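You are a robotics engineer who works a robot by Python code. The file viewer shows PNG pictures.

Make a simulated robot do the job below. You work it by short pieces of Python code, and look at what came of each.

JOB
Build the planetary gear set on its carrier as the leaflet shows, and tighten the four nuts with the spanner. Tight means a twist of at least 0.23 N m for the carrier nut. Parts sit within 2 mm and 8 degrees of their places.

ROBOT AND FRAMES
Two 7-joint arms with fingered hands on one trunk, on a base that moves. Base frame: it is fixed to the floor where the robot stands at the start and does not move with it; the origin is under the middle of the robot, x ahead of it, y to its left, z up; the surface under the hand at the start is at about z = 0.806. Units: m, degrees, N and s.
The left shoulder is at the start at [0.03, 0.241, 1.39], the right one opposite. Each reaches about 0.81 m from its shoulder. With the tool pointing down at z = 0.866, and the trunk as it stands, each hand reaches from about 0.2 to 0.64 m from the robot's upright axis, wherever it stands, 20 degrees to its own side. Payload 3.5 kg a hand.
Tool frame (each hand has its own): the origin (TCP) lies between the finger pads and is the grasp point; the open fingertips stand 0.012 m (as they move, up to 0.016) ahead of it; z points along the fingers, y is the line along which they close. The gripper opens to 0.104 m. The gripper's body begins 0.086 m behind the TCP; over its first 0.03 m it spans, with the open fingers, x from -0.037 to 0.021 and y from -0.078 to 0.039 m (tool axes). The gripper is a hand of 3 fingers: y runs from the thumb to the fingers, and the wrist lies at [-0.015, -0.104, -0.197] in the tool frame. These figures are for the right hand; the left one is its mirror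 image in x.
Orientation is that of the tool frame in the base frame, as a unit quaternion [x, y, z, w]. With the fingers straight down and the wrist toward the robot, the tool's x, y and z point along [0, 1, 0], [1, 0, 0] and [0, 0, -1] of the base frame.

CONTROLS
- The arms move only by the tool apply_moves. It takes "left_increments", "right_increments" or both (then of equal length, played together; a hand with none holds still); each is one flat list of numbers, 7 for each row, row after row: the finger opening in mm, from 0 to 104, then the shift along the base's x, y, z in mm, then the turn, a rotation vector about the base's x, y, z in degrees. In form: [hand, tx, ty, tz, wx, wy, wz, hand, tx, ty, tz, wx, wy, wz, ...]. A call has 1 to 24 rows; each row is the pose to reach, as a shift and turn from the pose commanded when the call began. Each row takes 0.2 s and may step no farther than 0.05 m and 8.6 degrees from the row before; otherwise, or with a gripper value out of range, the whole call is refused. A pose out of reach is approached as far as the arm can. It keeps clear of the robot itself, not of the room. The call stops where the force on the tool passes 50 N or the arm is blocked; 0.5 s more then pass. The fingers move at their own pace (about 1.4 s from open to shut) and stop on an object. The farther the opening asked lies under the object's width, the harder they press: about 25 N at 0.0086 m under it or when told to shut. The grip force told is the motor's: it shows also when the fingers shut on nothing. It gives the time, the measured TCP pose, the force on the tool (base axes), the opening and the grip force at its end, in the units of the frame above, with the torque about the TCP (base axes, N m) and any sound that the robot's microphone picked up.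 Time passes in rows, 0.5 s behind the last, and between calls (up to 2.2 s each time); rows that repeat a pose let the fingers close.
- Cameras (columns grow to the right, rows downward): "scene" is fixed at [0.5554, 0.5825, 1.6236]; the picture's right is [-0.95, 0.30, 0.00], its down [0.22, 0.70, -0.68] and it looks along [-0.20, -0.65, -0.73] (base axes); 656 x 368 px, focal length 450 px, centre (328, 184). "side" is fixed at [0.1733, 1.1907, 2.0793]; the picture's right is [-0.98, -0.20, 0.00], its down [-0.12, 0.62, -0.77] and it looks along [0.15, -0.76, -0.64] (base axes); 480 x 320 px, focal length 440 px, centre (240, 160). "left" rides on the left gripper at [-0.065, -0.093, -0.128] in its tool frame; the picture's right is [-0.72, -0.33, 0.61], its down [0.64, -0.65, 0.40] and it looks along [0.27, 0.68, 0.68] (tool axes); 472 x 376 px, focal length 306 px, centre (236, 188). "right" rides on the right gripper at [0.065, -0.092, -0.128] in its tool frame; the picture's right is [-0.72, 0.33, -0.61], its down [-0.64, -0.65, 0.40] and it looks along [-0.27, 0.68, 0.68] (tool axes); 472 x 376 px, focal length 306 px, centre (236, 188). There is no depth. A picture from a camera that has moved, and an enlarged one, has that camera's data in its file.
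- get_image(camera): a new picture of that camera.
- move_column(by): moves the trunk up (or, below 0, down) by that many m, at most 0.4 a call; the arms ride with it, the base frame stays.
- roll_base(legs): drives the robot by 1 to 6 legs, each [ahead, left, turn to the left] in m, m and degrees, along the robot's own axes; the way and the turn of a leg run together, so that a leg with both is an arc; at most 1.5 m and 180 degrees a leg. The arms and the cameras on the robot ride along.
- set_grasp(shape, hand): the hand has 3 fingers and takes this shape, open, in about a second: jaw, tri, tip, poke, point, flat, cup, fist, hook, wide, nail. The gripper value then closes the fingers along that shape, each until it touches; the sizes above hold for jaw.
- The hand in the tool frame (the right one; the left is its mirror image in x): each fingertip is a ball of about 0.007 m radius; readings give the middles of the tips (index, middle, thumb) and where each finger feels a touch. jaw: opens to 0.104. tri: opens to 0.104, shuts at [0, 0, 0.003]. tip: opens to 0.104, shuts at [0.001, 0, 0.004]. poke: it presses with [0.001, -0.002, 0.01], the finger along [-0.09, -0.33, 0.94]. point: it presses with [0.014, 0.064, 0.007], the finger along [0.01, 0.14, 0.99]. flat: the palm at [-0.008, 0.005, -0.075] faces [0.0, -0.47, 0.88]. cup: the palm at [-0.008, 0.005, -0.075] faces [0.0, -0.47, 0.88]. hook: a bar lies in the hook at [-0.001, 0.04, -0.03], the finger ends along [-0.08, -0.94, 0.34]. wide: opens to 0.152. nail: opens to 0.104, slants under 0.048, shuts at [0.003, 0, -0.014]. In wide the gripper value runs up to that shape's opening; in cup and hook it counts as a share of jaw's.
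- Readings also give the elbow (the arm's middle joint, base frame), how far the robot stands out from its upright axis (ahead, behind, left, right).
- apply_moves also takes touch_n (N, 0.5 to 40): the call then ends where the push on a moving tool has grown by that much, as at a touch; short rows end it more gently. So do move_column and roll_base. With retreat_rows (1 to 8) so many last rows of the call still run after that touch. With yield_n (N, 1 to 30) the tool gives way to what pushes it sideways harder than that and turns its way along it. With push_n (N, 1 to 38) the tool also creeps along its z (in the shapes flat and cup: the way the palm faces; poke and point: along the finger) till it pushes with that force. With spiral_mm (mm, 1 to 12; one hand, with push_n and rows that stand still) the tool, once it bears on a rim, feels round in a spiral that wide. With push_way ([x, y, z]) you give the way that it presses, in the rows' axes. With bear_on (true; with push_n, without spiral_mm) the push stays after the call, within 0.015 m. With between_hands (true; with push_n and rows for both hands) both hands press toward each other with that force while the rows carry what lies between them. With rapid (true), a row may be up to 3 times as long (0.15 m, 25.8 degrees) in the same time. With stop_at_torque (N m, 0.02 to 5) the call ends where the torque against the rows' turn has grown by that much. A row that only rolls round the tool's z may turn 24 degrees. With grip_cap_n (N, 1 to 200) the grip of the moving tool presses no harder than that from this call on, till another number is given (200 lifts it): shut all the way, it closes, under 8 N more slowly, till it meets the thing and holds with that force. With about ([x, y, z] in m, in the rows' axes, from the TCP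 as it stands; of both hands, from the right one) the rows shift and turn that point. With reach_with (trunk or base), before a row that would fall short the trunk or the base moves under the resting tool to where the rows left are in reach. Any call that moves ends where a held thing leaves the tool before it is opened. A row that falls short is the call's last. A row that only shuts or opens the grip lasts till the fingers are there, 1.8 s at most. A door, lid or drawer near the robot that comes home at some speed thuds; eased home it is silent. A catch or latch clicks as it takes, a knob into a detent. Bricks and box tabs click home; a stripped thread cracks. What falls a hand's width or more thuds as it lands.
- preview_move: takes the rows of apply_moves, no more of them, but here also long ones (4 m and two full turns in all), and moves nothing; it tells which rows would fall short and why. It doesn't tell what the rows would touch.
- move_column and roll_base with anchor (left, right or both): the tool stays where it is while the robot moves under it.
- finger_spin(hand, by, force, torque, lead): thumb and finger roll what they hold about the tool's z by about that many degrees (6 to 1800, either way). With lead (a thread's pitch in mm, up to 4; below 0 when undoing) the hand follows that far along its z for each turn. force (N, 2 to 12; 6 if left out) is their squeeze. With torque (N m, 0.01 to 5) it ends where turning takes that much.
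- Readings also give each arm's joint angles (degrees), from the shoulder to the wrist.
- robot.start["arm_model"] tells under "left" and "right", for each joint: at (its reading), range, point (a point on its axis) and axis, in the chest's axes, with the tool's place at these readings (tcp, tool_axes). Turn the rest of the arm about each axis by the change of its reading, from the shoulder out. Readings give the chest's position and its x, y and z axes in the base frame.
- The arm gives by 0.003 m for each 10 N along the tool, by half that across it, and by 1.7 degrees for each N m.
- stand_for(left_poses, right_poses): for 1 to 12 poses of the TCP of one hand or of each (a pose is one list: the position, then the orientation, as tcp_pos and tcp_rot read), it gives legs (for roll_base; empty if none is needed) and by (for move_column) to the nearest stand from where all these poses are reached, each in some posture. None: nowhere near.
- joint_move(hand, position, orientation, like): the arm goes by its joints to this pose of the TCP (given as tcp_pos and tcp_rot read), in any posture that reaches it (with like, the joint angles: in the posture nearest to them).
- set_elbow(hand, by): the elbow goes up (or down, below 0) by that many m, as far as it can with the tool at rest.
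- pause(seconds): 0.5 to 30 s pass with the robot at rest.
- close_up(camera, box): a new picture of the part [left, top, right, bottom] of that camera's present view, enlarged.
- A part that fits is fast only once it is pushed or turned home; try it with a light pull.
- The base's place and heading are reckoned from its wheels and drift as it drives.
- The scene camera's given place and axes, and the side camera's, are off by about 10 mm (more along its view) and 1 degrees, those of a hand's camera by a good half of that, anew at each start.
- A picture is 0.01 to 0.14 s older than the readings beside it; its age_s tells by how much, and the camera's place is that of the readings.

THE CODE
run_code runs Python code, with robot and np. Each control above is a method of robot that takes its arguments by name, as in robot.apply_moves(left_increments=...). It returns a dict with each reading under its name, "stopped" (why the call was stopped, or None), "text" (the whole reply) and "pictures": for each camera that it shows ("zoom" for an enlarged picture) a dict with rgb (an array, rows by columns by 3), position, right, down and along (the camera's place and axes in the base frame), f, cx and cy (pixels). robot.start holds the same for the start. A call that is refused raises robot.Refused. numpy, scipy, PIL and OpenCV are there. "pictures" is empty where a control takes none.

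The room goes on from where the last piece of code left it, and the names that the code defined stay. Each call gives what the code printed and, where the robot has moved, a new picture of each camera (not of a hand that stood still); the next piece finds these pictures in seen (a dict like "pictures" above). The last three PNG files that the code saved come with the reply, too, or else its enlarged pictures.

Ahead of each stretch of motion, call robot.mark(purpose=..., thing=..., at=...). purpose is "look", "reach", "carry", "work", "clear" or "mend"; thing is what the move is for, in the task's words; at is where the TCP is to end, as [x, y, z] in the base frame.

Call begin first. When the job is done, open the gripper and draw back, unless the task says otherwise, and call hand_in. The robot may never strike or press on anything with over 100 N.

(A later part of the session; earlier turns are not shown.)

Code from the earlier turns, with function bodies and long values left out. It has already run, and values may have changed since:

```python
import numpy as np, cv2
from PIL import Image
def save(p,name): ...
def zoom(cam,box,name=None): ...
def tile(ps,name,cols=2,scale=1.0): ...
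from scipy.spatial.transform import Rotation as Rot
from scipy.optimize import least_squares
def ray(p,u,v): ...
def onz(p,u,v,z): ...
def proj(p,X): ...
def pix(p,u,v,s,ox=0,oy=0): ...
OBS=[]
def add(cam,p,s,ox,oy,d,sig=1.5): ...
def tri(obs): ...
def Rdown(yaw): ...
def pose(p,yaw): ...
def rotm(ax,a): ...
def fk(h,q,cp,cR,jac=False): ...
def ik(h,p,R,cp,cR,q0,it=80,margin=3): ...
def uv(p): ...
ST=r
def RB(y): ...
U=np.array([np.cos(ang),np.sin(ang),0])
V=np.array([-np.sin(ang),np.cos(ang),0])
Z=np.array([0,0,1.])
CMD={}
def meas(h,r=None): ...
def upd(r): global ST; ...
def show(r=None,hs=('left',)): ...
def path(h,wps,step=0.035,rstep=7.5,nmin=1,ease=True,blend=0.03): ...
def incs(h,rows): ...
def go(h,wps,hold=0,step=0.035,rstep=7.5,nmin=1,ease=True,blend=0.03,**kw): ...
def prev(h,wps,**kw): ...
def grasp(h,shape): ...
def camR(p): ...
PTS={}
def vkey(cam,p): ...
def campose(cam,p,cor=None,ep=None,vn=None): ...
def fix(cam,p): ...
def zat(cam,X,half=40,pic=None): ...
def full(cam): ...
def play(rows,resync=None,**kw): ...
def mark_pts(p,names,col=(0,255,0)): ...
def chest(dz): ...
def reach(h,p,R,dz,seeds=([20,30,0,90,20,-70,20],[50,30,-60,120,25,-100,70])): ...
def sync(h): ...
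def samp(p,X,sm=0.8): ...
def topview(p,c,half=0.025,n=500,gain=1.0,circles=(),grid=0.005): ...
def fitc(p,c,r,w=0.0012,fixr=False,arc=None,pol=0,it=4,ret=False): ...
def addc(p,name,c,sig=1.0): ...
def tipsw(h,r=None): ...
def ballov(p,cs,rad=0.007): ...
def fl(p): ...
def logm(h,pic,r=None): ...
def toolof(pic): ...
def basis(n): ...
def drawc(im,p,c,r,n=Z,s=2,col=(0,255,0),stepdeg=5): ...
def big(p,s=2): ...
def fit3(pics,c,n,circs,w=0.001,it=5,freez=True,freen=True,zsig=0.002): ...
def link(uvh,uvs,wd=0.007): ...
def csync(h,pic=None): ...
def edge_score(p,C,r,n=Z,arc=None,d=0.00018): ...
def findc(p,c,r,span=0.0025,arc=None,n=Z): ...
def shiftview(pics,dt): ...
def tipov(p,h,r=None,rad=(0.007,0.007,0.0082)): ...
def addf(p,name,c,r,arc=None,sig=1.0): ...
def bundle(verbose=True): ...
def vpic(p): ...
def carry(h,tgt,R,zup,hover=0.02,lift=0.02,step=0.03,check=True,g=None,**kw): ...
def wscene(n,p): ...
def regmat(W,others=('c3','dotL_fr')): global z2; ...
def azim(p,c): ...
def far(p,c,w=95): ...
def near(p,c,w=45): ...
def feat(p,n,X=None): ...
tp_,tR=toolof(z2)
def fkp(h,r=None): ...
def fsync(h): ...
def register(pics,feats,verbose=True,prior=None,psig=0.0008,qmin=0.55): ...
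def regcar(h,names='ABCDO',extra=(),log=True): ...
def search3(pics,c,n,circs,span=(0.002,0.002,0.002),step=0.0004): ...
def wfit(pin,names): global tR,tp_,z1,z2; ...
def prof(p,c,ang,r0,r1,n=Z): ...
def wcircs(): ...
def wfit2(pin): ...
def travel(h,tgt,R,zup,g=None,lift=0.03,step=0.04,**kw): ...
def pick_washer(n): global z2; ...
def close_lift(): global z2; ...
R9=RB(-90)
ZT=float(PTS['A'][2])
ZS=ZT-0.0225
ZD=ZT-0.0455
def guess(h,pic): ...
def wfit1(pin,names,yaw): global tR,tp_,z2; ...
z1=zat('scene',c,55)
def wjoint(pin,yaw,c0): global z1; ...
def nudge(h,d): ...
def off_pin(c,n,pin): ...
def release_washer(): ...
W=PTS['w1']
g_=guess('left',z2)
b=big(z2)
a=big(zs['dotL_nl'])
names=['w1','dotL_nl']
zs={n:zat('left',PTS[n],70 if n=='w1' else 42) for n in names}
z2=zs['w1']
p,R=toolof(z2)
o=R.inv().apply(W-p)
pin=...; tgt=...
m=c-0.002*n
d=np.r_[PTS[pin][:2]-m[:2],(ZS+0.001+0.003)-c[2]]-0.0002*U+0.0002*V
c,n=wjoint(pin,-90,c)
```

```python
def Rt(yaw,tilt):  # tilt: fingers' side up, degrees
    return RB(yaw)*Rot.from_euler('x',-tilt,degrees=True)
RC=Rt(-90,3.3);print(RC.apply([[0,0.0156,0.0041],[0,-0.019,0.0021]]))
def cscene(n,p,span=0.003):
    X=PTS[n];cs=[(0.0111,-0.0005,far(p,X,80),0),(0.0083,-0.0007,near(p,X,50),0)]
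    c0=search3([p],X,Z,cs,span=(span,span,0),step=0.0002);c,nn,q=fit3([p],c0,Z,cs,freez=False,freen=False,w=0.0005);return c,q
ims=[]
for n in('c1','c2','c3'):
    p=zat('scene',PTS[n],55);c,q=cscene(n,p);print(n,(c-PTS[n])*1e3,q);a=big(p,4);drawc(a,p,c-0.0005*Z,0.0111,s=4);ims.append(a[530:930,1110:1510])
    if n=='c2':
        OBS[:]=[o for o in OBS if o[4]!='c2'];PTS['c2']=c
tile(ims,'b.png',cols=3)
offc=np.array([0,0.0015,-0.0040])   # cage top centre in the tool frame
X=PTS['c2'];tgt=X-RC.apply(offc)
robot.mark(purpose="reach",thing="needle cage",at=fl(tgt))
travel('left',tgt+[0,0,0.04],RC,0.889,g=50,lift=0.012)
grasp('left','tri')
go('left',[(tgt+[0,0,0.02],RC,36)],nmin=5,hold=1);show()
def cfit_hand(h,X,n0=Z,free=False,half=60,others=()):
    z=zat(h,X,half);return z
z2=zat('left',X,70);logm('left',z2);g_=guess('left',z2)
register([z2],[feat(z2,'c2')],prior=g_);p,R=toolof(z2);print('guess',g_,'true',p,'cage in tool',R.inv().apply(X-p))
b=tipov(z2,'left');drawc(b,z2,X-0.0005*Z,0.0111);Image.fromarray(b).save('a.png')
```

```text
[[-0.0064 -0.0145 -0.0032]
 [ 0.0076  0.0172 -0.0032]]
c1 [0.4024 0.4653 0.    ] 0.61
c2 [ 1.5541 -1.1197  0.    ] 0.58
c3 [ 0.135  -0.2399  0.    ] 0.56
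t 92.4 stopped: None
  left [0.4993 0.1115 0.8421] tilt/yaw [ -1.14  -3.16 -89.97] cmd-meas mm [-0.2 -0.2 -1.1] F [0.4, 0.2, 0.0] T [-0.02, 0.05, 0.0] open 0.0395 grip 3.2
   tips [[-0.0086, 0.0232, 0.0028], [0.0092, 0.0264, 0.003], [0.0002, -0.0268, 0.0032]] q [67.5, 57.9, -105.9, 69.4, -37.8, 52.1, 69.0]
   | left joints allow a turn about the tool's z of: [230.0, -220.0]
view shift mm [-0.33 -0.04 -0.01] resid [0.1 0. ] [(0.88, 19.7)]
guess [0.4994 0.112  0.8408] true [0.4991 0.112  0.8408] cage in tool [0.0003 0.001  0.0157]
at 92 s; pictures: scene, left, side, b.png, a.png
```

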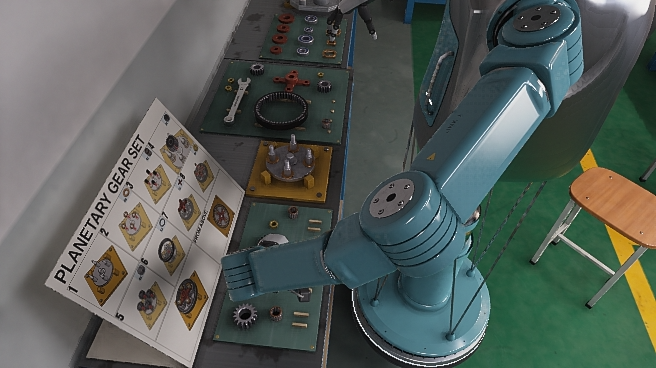

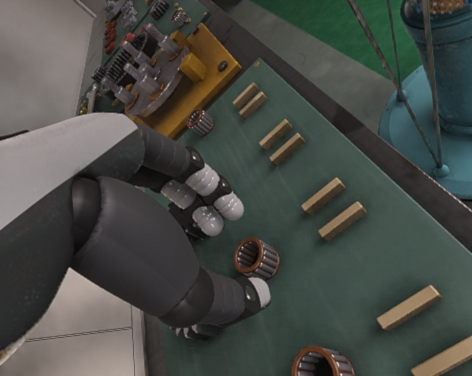

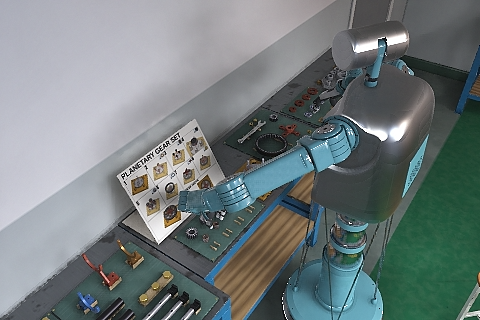

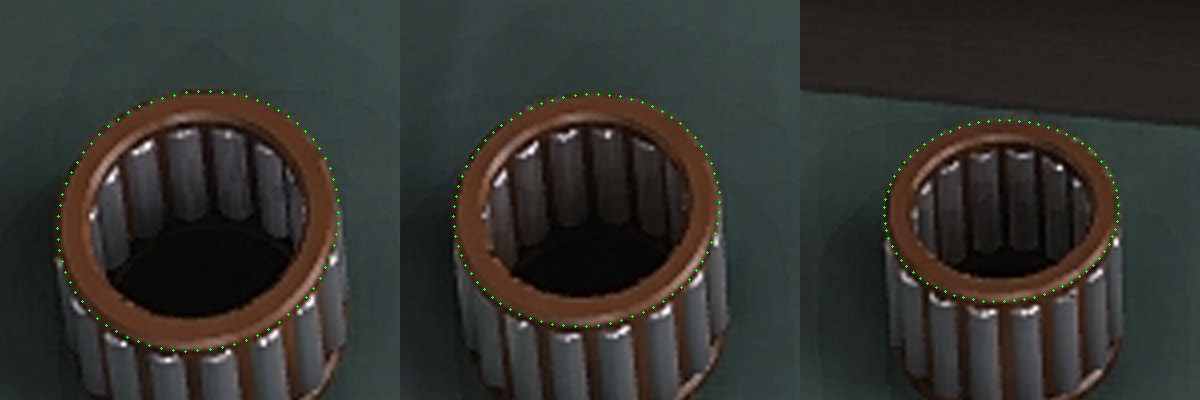

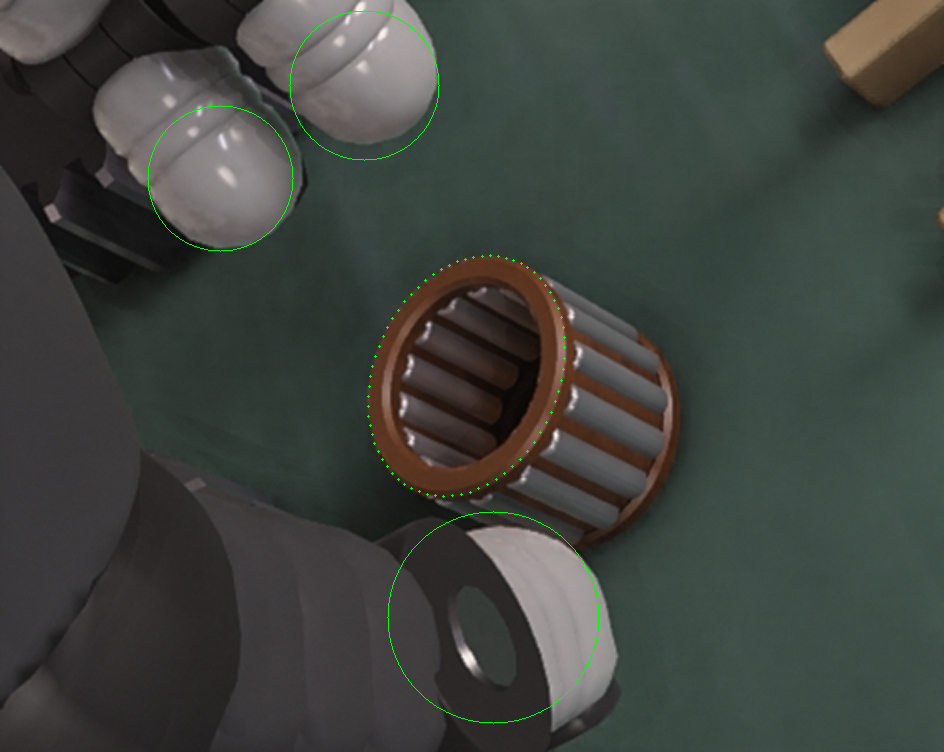

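```python
CMD['left'].update(p=p.copy(),R=R)
go('left',[(tgt,RC,32)],step=0.008)
go('left',[(None,None,0)],grip_cap_n=4);show()
z2=zat('left',X,60);a=big(z2)[50:700,150:850]
robot.mark(purpose="carry",thing="needle cage",at=fl(np.r_[PTS['B'][:2],0.854]))
go('left',[(CMD['left']['p']+[0,0,0.025],None,None)],step=0.012);show()
z2=zat('left',meas('left')[0]+[0,0,0.004],60)
tile([a,big(z2)[50:700,150:850]],'a.png')
```

```text
t 95.2 stopped: None
  left [0.498  0.1122 0.8222] tilt/yaw [ -1.54  -2.84 -90.08] cmd-meas mm [ 1.1 -0.9 -1.2] F [-0.5, 0.1, 0.3] T [-0.01, 0.0, 0.0] open 0.0148 grip 4.0
   tips [[-0.0084, 0.0124, 0.0041], [0.009, 0.0154, 0.0047], [0.0, -0.0159, 0.0025]] q [64.6, 55.0, -105.1, 64.6, -36.2, 52.7, 66.4]
   | left_mean force: [0.14, 0.16, 0.02]
   | left_touch: [[-0.0049, 0.009, 0.0046], [0.0068, 0.0108, 0.0038], [0.0008, -0.01, 0.0026]]
   | right_mean force: [0.2, -0.22, 0.08]
   | left joints allow a turn about the tool's z of: [230.0, -220.0]
t 96.4 stopped: None
  left [0.4993 0.1113 0.8456] tilt/yaw [ -1.54  -2.84 -90.08] cmd-meas mm [-0.2 -0.   0.4] F [1.6, 0.2, 0.1] T [-0.01, -0.01, -0.03] open 0.0153 grip 4.1
   tips [[-0.009, 0.0114, 0.0039], [0.009, 0.0154, 0.0047], [-0.0002, -0.0173, 0.0031]] q [68.2, 58.2, -105.8, 70.0, -38.5, 52.7, 70.3]
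   | left_touch: [[-0.0054, 0.0079, 0.0038], [0.0078, 0.0107, 0.0046], [0.0008, -0.0111, 0.0029]]
   | left joints allow a turn about the tool's z of: [240.0, -60.0]
at 96 s; pictures: scene, left, side, a.png
```

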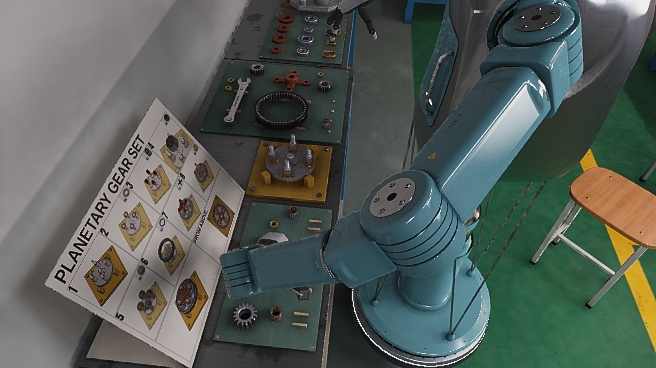

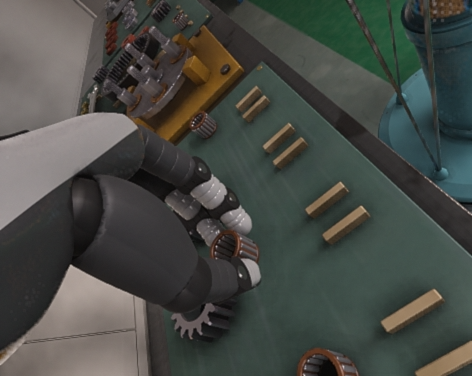

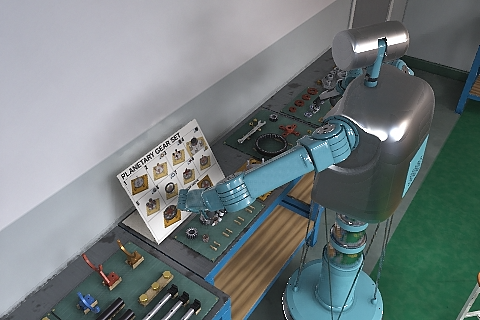

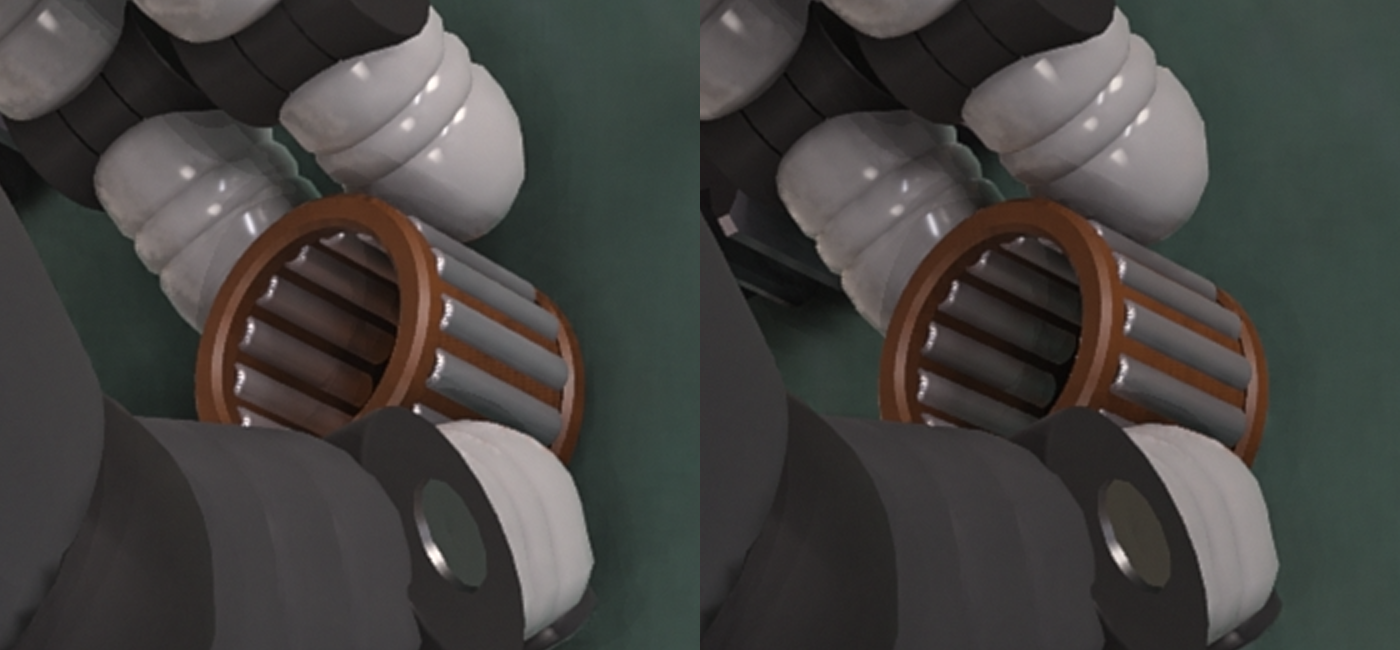

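```python
CH=0.0193
def hang(h,yaw,arcs): # arcs given for the left hand at yaw 0
    return [((a+yaw,b+yaw) if h=='left' else (-b+yaw,-a+yaw)) for a,b in arcs]
def ccircs(h,yaw):
    return [(0.0111,-0.0005,hang(h,yaw,[(-60,115)]),0,0),(0.0083,-0.0007,hang(h,yaw,[(235,300)]),0,0),(0.0111,-CH+0.0005,hang(h,yaw,[(235,300)]),0,0)]
def heldfit(h,z,off,circs,n0=Z,zsig=0.0005,span=0.002,plot='a.png',extra=()):
    tp,tR=toolof(z);c0=search3([z],tp+tR.apply(off),n0,circs,span=(span,span,0),step=0.0003)
    c,n,q=fit3([z],c0,n0,circs,w=0.0006,zsig=zsig)
    print('held',c,'n',n,'q',q,'tool',tR.inv().apply(c-tp))
    b=big(z)
    for ci in circs: drawc(b,z,c+ci[1]*n,ci[0],n)
    for cc,r_ in extra: drawc(b,z,cc,r_,col=(0,255,255))
    Image.fromarray(b).save(plot);return c,n
logm('left',z2)
c,n=heldfit('left',z2,np.array([0.0008,0.0,-0.0036]),ccircs('left',-90),plot='b.png')
tp_,tR=toolof(z2);offc=tR.inv().apply(c-tp_);nc=tR.inv().apply(n)
fsync('left') if False else None
CMD['left']['p']=0.5*CMD['left']['p']+0.5*guess('left',z2)
pin='B'
tgt=np.r_[PTS[pin][:2],ZT-0.005+CH]-RC.apply(offc)
robot.mark(purpose="carry",thing="needle cage",at=fl(tgt+[0,0,-0.037]))
carry('left',tgt,RC,0.912,lift=0.01,step=0.035);show()
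def cage_at(h,pin,names,yaw,scene=True):
    global z1,z2,tp_,tR
    c0=meas(h)[0]+CMD[h]['R'].apply(offc)-[0,0,0.008]
    z2=zat(h,c0,62);tp_,tR=regcar(h,names,[z2])
    c,n=heldfit(h,z2,offc,ccircs(h,yaw),extra=[(np.r_[PTS[pin][:2],ZS-0.0013],0.0079)],zsig=0.0001)
    m=c-CH*n;print('bottom off pin u,v',((m-PTS[pin])@U*1e3).round(2),((m-PTS[pin])@V*1e3).round(2),'z',m[2].round(4),'tilt',np.degrees(np.arccos(n[2])).round(1))
    if scene:
        z1=zat('scene',c0,55);a=big(z1,4);drawc(a,z1,c-0.0005*n,0.0111,n,s=4);drawc(a,z1,m+0.0005*n,0.0111,n,s=4)
        tile([a[400:1100,960:1660],np.array(Image.open('a.png'))[30:730,150:850]],'a.png')
    return c,n
if not ST['stopped']: c,n=cage_at('left',pin,'ACDO',-90)
```

```text
held [0.5023 0.1074 0.8473] n [0.003  0.0139 0.9999] q 0.72 tool [ 0.0041  0.0028 -0.0017]
t 99.3 stopped: None
  left [ 0.4313 -0.2064  0.8948] tilt/yaw [ -1.75  -3.26 -89.95] cmd-meas mm [-0.8  0.6 -0.8] F [0.9, 0.3, -0.5] T [-0.02, -0.01, 0.0] open 0.0143 grip 3.9
   tips [[-0.009, 0.0114, 0.0039], [0.009, 0.0154, 0.0047], [-0.0015, -0.0165, 0.0034]] q [81.1, 20.9, -113.1, 72.9, -50.8, 32.9, 114.3]
   | left_touch: [[-0.005, 0.0092, 0.0036], [0.0073, 0.0113, 0.0042], [0.0002, -0.0107, 0.0028]]
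   | left joints allow a turn about the tool's z of: [50.0, -30.0]
view shift mm [-0.33 -0.19 -0.92] resid [ 0.4  0.2 -0.   0.5 -0.5 -0.3  0.2 -0.2] [(0.7, 16.8), (0.84, 21.1), (0.78, 18.3), (0.82, 16.6)]
true tcp [ 0.4308 -0.2069  0.8942] cmd-true mm [-0.28  1.06 -0.21] fk-true [-0.5  1.1  2.5]
held [ 0.4334 -0.2109  0.8961] n [-0.0013  0.0325  0.9995] q 0.57 tool [ 0.004   0.0027 -0.0017]
bottom off pin u,v 0.88 -1.24 z 0.8768 tilt 1.9
at 99 s; pictures: scene, left, side, b.png, a.png
```

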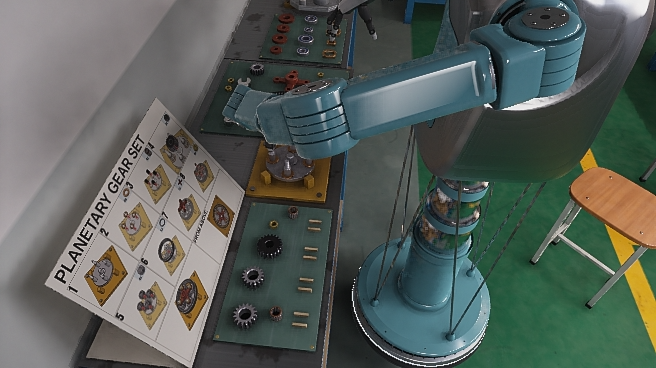

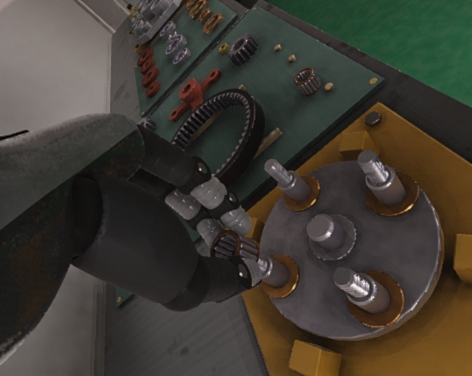

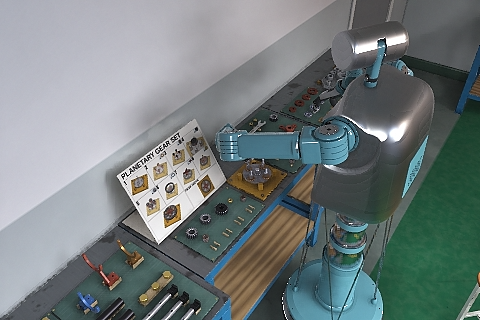

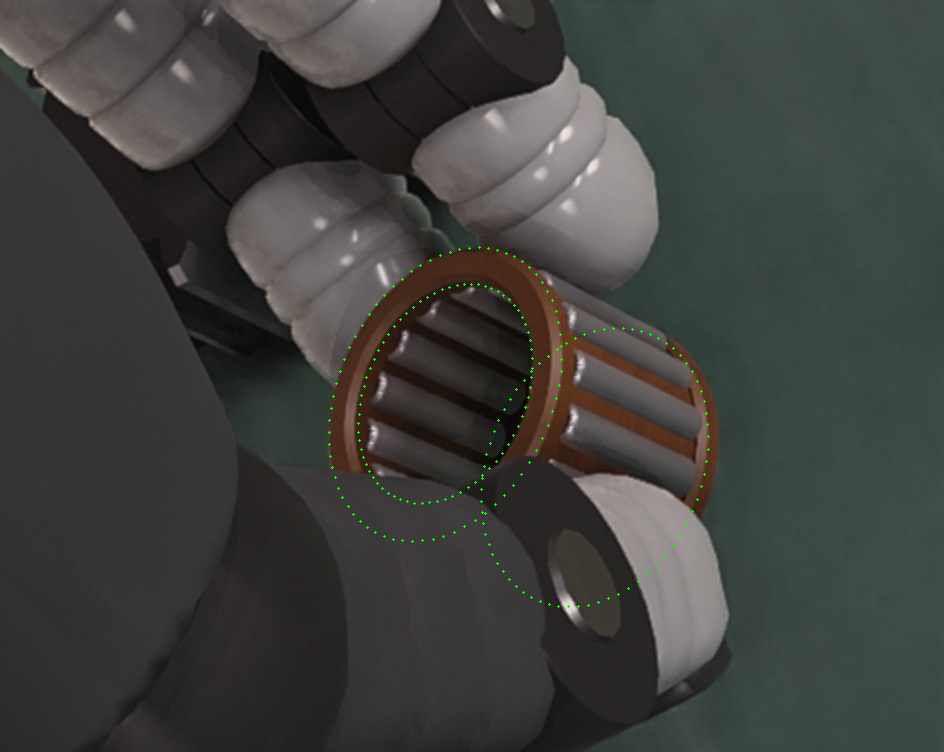

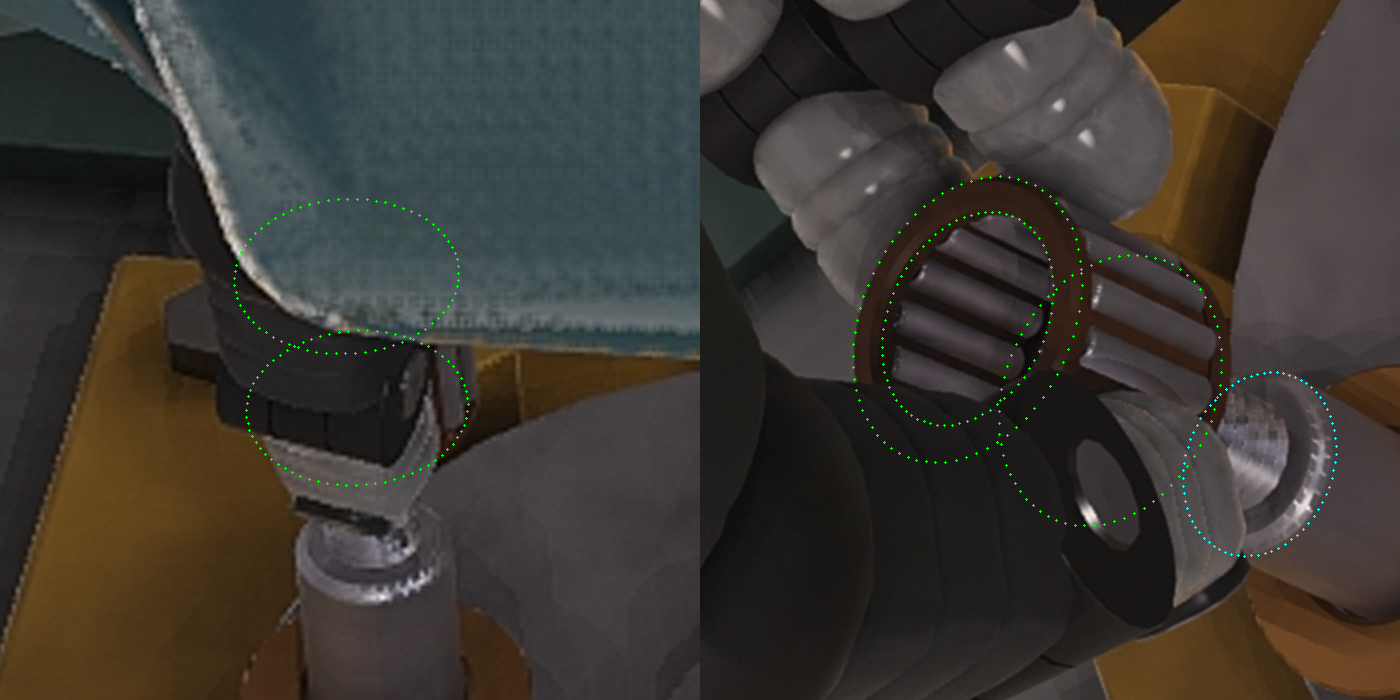

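```python
def heldfit(h,z,off,circs,n0=Z,span=0.002,plot='a.png',extra=(),freen=True,w=0.0006):
    """height in the tool frame is taken as known"""
    tp,tR=toolof(z);c0=search3([z],tp+tR.apply(off),n0,circs,span=(span,span,0),step=0.0003)
    c,n,q=fit3([z],c0,n0,circs,w=w,freez=False,freen=freen)
    print('held',c,'n',n,'q',q,'tool',tR.inv().apply(c-tp))
    b=big(z)
    for ci in circs: drawc(b,z,c+ci[1]*n,ci[0],n)
    for cc,r_ in extra: drawc(b,z,cc,r_,col=(0,255,255))
    Image.fromarray(b).save(plot);return c,n
for zz in(-0.003,-0.004,-0.005):
    c,n=heldfit('left',z2,np.array([0.0028,0.001,zz]),ccircs('left',-90));m=c-CH*n
    print('  bottom off pin u,v',((m-PTS[pin])@U*1e3).round(2),((m-PTS[pin])@V*1e3).round(2),'top',((c-PTS[pin])@U*1e3).round(2),((c-PTS[pin])@V*1e3).round(2))
Tt=np.array([[[-0.0049,0.009],[0.0068,0.0108],[0.0008,-0.01]],[[-0.0054,0.0079],[0.0078,0.0107],[0.0008,-0.0111]],[[-0.005,0.0092],[0.0073,0.0113],[0.0002,-0.0107]]]).mean(0)
s=least_squares(lambda x:np.linalg.norm(Tt-x[:2],axis=1)-x[2],[0,0,0.011]);print(s.x,RC.inv().apply(Z))
c,n=heldfit('left',z2,np.array([0.0028,0.001,-0.004]),ccircs('left',-90),extra=[(np.r_[PTS[pin][:2],ZS-0.0013],0.0079)])
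a=big(z1,4);drawc(a,z1,c-0.0005*n,0.0111,n,s=4);drawc(a,z1,c-(CH-0.0005)*n,0.0111,n,s=4)
tile([np.clip(a[400:1100,960:1660]*1.5,0,255).astype(np.uint8),np.clip(np.array(Image.open('a.png'))[30:730,150:850]*1.4,0,255).astype(np.uint8)],'a.png')
```

```text
held [ 0.4333 -0.2094  0.8973] n [0.0206 0.0327 0.9993] q 0.56 tool [ 0.0033  0.0015 -0.003 ]
  bottom off pin u,v -0.18 -0.16 top -0.07 0.58
held [ 0.4332 -0.2082  0.8983] n [0.042  0.0417 0.9982] q 0.59 tool [ 0.0027  0.0005 -0.004 ]
  bottom off pin u,v -1.06 0.63 top -0.64 1.69
held [ 0.4331 -0.2073  0.8993] n [0.0249 0.0225 0.9994] q 0.63 tool [ 0.0022 -0.0002 -0.0051]
  bottom off pin u,v -1.44 1.86 top -1.17 2.45
[0.0028 0.0005 0.0113] [ 0.      0.0576 -0.9983]
held [ 0.4332 -0.2082  0.8983] n [0.042  0.0417 0.9982] q 0.59 tool [ 0.0027  0.0005 -0.004 ]
at 99 s; pictures: a.png
```

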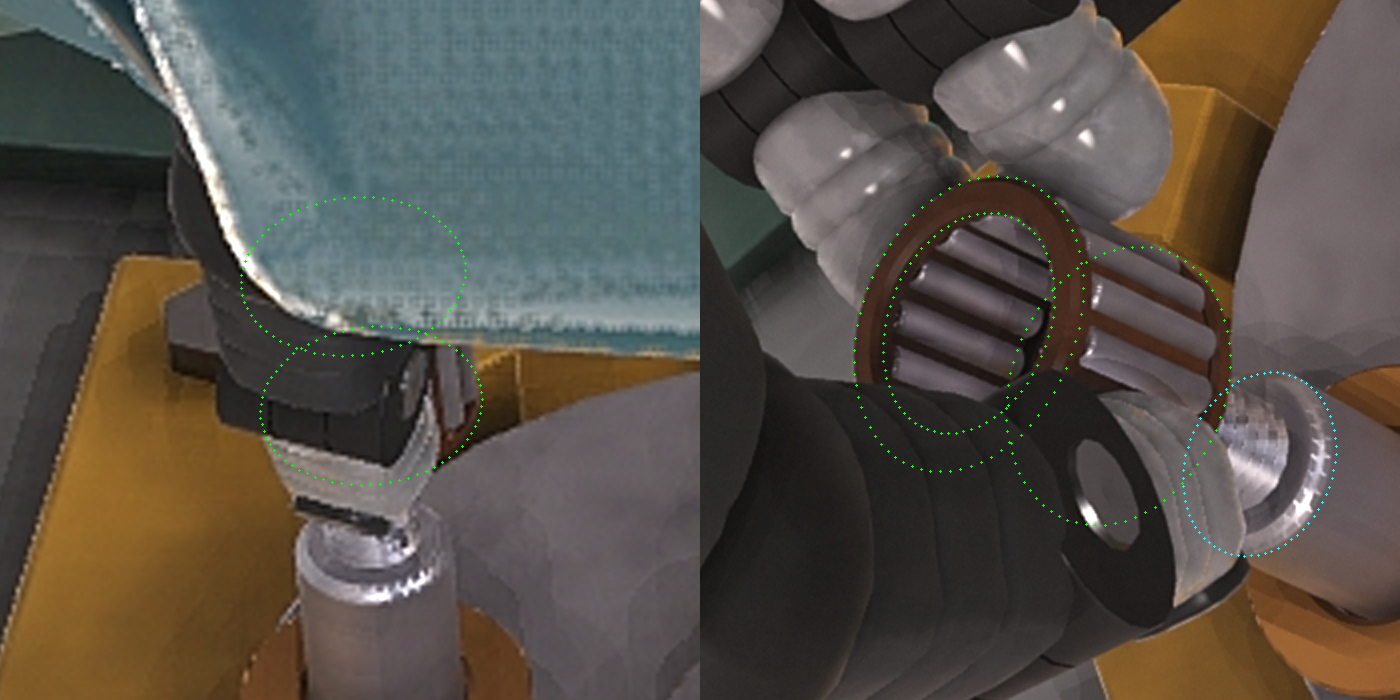

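```python
offc=np.array([0.0028,0.0009,-0.0036])
CMD['left'].update(p=tp_.copy(),R=tR)
d=0.00045*U-0.0007*V
seat=np.r_[(tp_+d)[:2],ZD+0.003+CH-0.0036]
go('left',[(tp_+d-0.01*Z,None,None),(seat,None,None)],step=0.006,blend=0.003,touch_n=3);show()
print(seat)
z2=zat('left',meas('left')[0],62);z1=zat('scene',meas('left')[0],55)
tile([big(z1,4)[400:1100,960:1660],big(z2)[30:730,150:850]],'a.png')
```

```text
t 101.5 stopped: None
  left [ 0.4308 -0.2075  0.8561] tilt/yaw [ -1.72  -3.15 -89.95] cmd-meas mm [ 0.1 -0.2 -1.3] F [-0.5, 0.2, 0.4] T [0.01, 0.01, 0.0] open 0.0142 grip 3.8
   tips [[-0.009, 0.0114, 0.0039], [0.009, 0.0154, 0.0047], [-0.0015, -0.0165, 0.0034]] q [74.9, 18.2, -111.0, 65.3, -49.9, 33.4, 108.4]
   | left_touch: [[-0.0049, 0.0092, 0.0037], [0.007, 0.0112, 0.0046], [0.0003, -0.0101, 0.0032]]
   | left joints allow a turn about the tool's z of: [40.0, -30.0]
[ 0.4309 -0.2077  0.8548]
at 101 s; pictures: scene, left, side, a.png
```

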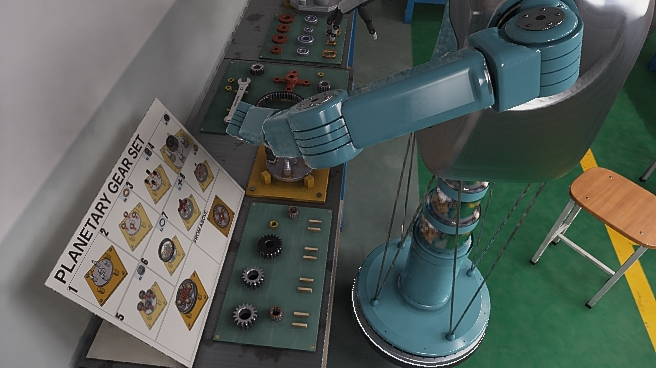

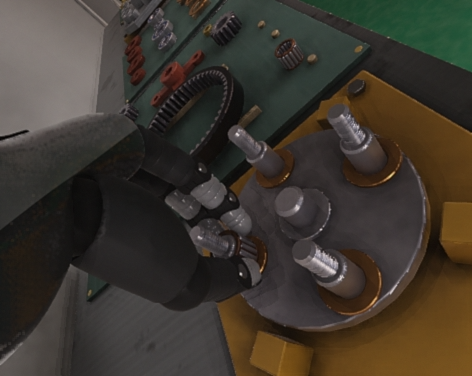

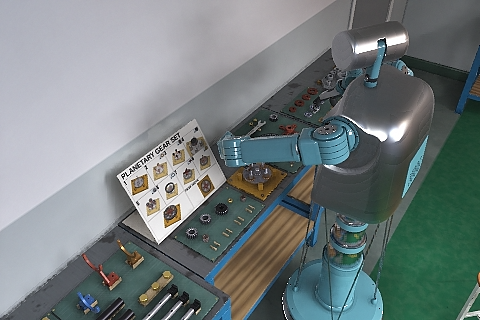

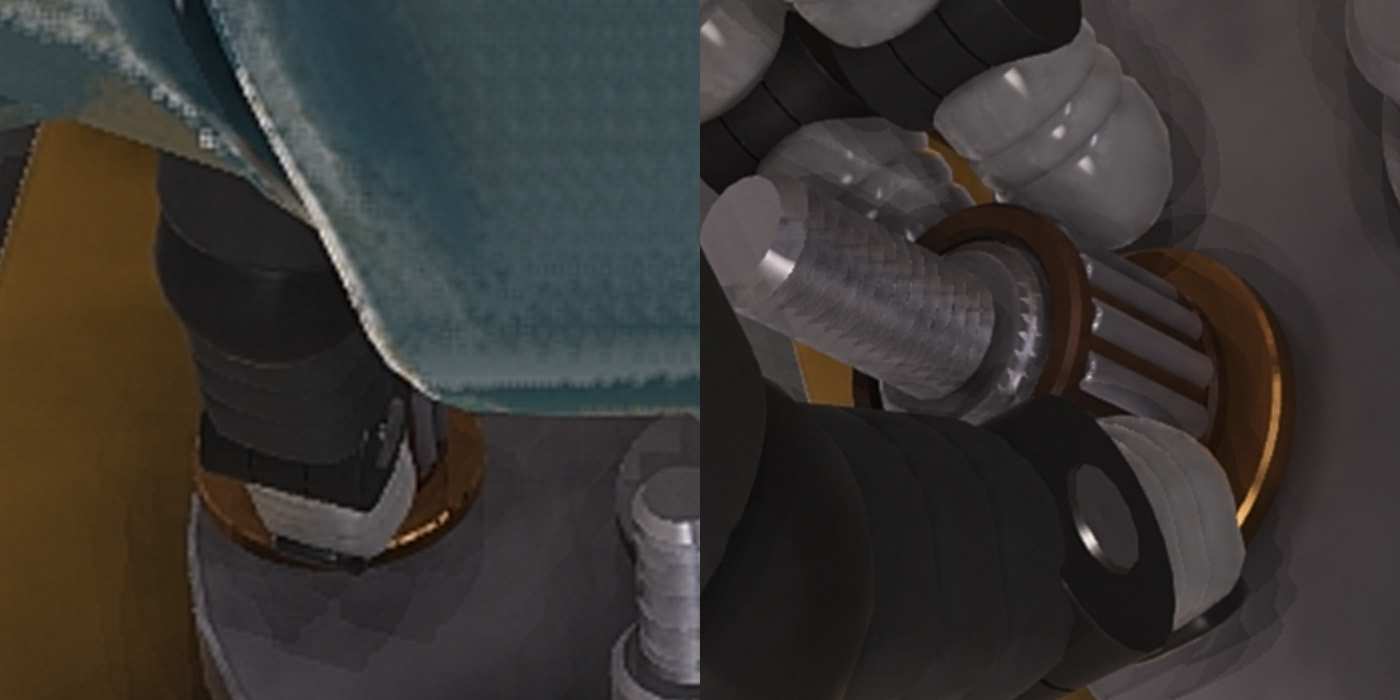

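```python
def let_go(h,thing,g,up=0.04):
    robot.mark(purpose="clear",thing=thing,at=fl(CMD[h]['p']+[0,0,up]))
    go(h,[(None,None,g)])
def pick_cage(h,n,R,yaw,zup=0.90,marks=()):
    global z2,offc
    X=PTS[n];o=np.array([0.0015 if h=='left' else -0.0015,0.001,-0.004]);tgt=X-R.apply(o)
    robot.mark(purpose="reach",thing="needle cage",at=fl(tgt))
    travel(h,tgt+[0,0,0.02],R,zup,g=34,lift=0.02);
    if ST['stopped'] or ST['short']: show();raise RuntimeError
    z2=zat(h,X,70);logm(h,z2);g_=guess(h,z2);ms=[zat(h,PTS[m],42) for m in marks]
    register([z2]+ms,[feat(z2,n)]+[feat(a,m) for a,m in zip(ms,marks)],prior=g_);p,Rr=toolof(z2);print('guess',g_,'true',p,'cage in tool',Rr.inv().apply(X-p))
    CMD[h].update(p=p.copy(),R=Rr)
    go(h,[(tgt,R,32)],step=0.008)
    go(h,[(None,None,0)],grip_cap_n=4);show(hs=(h,))
    z2=zat(h,X,62);logm(h,z2);ms=[zat(h,PTS[m],42) for m in marks]
    register([z2]+ms,[feat(a,m) for a,m in zip(ms,marks)],prior=0.5*tgt+0.5*guess(h,z2),psig=0.0005);p,Rr=toolof(z2);CMD[h].update(p=p.copy(),R=Rr)
    o=np.array([0.0025 if h=='left' else -0.0025,0.001,0]);o[2]=Rr.inv().apply(np.r_[(p+Rr.apply(o))[:2],X[2]]-p)[2]
    c,nn=heldfit(h,z2,o,ccircs(h,yaw),plot='b.png',freen=False,span=0.003);offc=Rr.inv().apply(c-p);return offc
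def bring_cage(h,pin,R,yaw,names,scene=True):
    tgt=np.r_[PTS[pin][:2],ZT-0.005+CH]-R.apply(offc)
    robot.mark(purpose="carry",thing="needle cage",at=fl(tgt+[0,0,-0.037]))
    carry(h,tgt,R,0.912,lift=0.025,step=0.035);show(hs=(h,))
    if ST['stopped'] or ST['short']: raise RuntimeError
    return cage_at(h,pin,names,yaw,scene)
def cage_at(h,pin,names,yaw,scene=True):
    global z1,z2,tp_,tR
    c0=meas(h)[0]+CMD[h]['R'].apply(offc)-[0,0,0.008]
    z2=zat(h,c0,62);tp_,tR=regcar(h,names,[z2])
    c,n=heldfit(h,z2,offc,ccircs(h,yaw),extra=[(np.r_[PTS[pin][:2],ZS-0.0013],0.0079)],freen=False)
    m=c-CH*n;print('bottom off pin u,v',((m-PTS[pin])@U*1e3).round(2),((m-PTS[pin])@V*1e3).round(2),'z',m[2].round(4))
    if scene:
        z1=zat('scene',c0,55);a=big(z1,4);drawc(a,z1,c-0.0005*n,0.0111,n,s=4);drawc(a,z1,m+0.0005*n,0.0111,n,s=4)
        tile([a[400:1100,960:1660],np.array(Image.open('a.png'))[30:730,150:850]],'a.png')
    return c,n
let_go('left','needle cage',32)
PTS['c1']=PTS['c1']+[0.0003,0.0003,0]
pick_cage('left','c1',RC,-90,marks=('dotL_nl',))
pin='C';c,n=bring_cage('left',pin,RC,-90,['dotR_nl','B','c4'])
```

```text
view shift mm [-0.19 -0.25 -0.66] resid [ 0.2 -0.  -0.6  0.2] [(0.69, 15.3), (1.0, 25.0)]
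guess [0.518  0.1808 0.8415] true [0.5178 0.1805 0.8409] cage in tool [0.0032 0.0001 0.0158]
t 108.2 stopped: None
  left [0.5193 0.1798 0.8218] tilt/yaw [ -1.32  -2.88 -89.86] cmd-meas mm [-0.  -0.1 -0.7] F [-0.6, 0.2, 0.9] T [0.01, 0.03, 0.0] open 0.0161 grip 2.7
   tips [[-0.0089, 0.0157, 0.0041], [0.0086, 0.0157, 0.004], [0.0, -0.0152, 0.003]] q [60.9, 56.5, -100.6, 52.0, -34.1, 63.5, 57.0]
   | left_mean force: [0.0, 0.17, 0.35]
   | left_touch: [[-0.0055, 0.011, 0.0044], [0.0063, 0.0121, 0.0039], [-0.0001, -0.0087, 0.0031]]
   | right_mean force: [0.03, -0.24, -0.13]
   | left joints allow a turn about the tool's z of: [230.0, -240.0]
view shift mm [ 0.34 -0.11 -0.02] resid [-0.3  0.1] [(1.0, 25.0)]
held [0.5202 0.176  0.8251] n [0. 0. 1.] q 0.4 tool [ 0.0016  0.0034 -0.0037]
t 111.6 stopped: None
  left [ 0.3516 -0.1711  0.8925] tilt/yaw [ -1.43  -2.86 -89.74] cmd-meas mm [-0.9  1.2 -0.5] F [0.1, 0.6, 0.0] T [0.03, 0.0, -0.04] open 0.0164 grip 4.1
   tips [[-0.0089, 0.0157, 0.0041], [0.0092, 0.0172, 0.0047], [-0.0008, -0.0152, 0.003]] q [86.8, 26.1, -124.0, 97.3, -74.2, 17.1, 142.8]
   | left_touch: [[-0.0053, 0.0103, 0.0033], [0.0061, 0.0116, 0.0038], [-0.0001, -0.0083, 0.0032]]
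   | left joints allow a turn about the tool's z of: [290.0, 0.0]
view shift mm [-0.48  0.57 -0.4 ] resid [-0.   0.5 -0.2 -0.1  0.7 -0.8] [(0.89, 19.4), (0.91, 22.6), (0.59, 15.4)]
true tcp [ 0.3506 -0.1702  0.8923] cmd-true mm [ 0.09  0.29 -0.3 ] fk-true [0.4 0.8 0.7]
held [ 0.3504 -0.1742  0.8961] n [0. 0. 1.] q 0.42 tool [ 0.0013  0.0039 -0.0036]
bottom off pin u,v -0.21 -0.8 z 0.8768
at 112 s; pictures: scene, left, side, b.png, a.png
```

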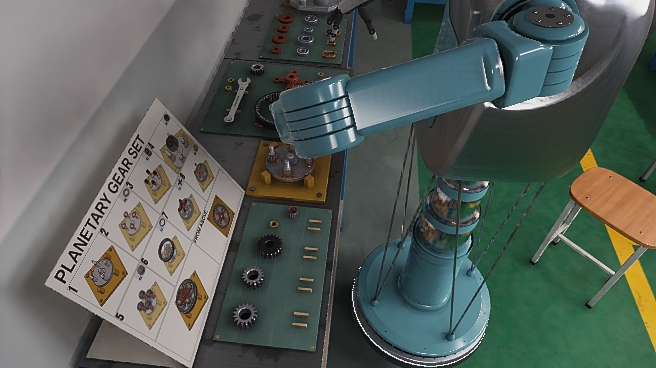

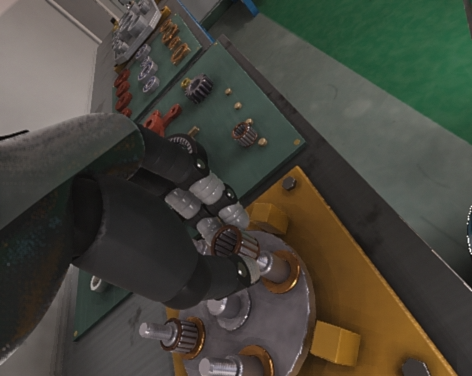

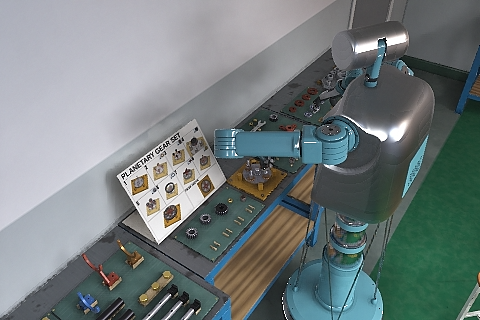

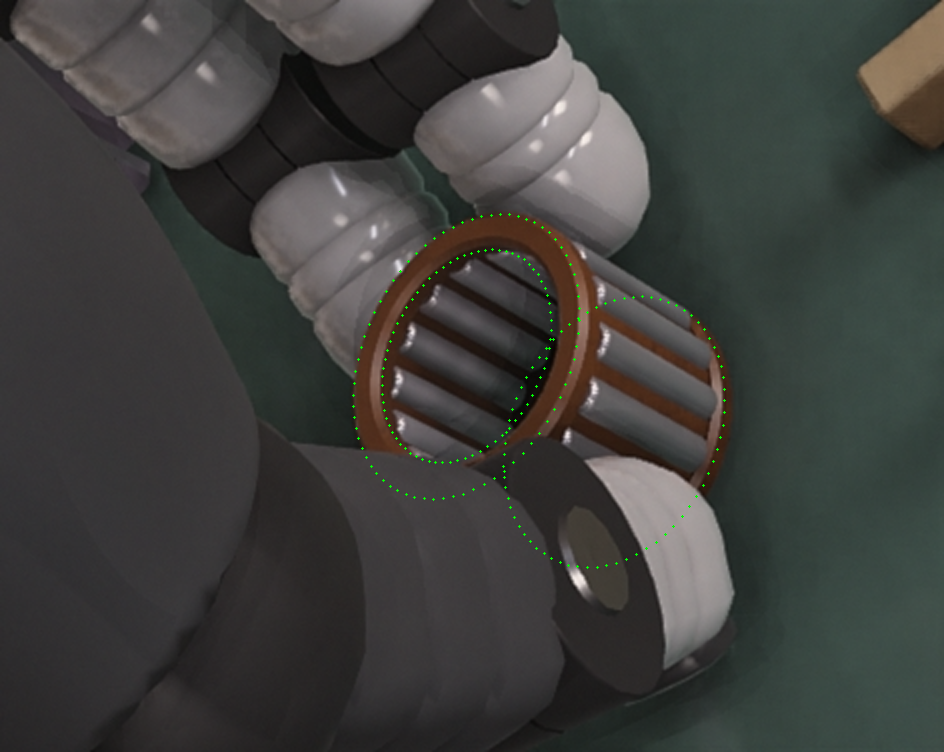

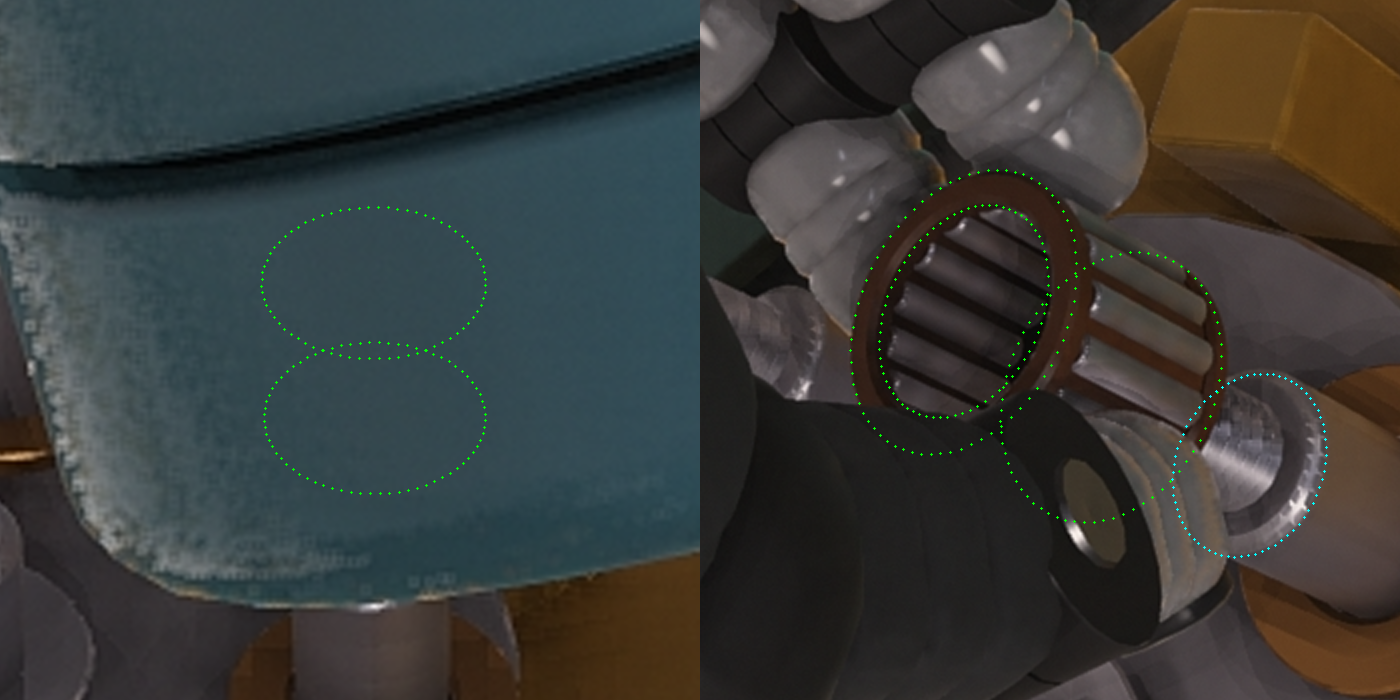

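```python
def seat_cage(h,d):
    global z2
    CMD[h].update(p=tp_.copy(),R=tR)
    seat=np.r_[(tp_+d)[:2],ZD+0.003+CH+offc[2]-0.0003]
    go(h,[(tp_+d-0.01*Z,None,None),(seat,None,None)],step=0.006,blend=0.003,touch_n=3);show(hs=(h,))
    z2=zat(h,meas(h)[0],62);Image.fromarray(big(z2)).save('c.png')
    return abs(meas(h)[0][2]-seat[2])<0.003
ok=seat_cage('left',0.0003*U+0.0004*V);print(ok)
```

```text
t 113.8 stopped: None
  left [ 0.3512 -0.1706  0.8538] tilt/yaw [ -1.32  -2.88 -89.86] cmd-meas mm [-0.2  0.6  0.6] F [-0.3, -2.1, 0.6] T [0.0, -0.01, 0.01] open 0.0187 grip 4.2
   tips [[-0.0089, 0.0157, 0.0041], [0.0092, 0.0172, 0.0047], [-0.0013, -0.0131, 0.0022]] q [79.9, 25.1, -121.9, 91.3, -72.8, 17.1, 136.3]
   | left_touch: [[-0.0066, 0.0117, 0.0033], [0.0056, 0.0134, 0.0042], [-0.0005, -0.0077, 0.0034]]
   | left joints allow a turn about the tool's z of: [280.0, 0.0]
True
at 114 s; pictures: scene, left, side, c.png
```

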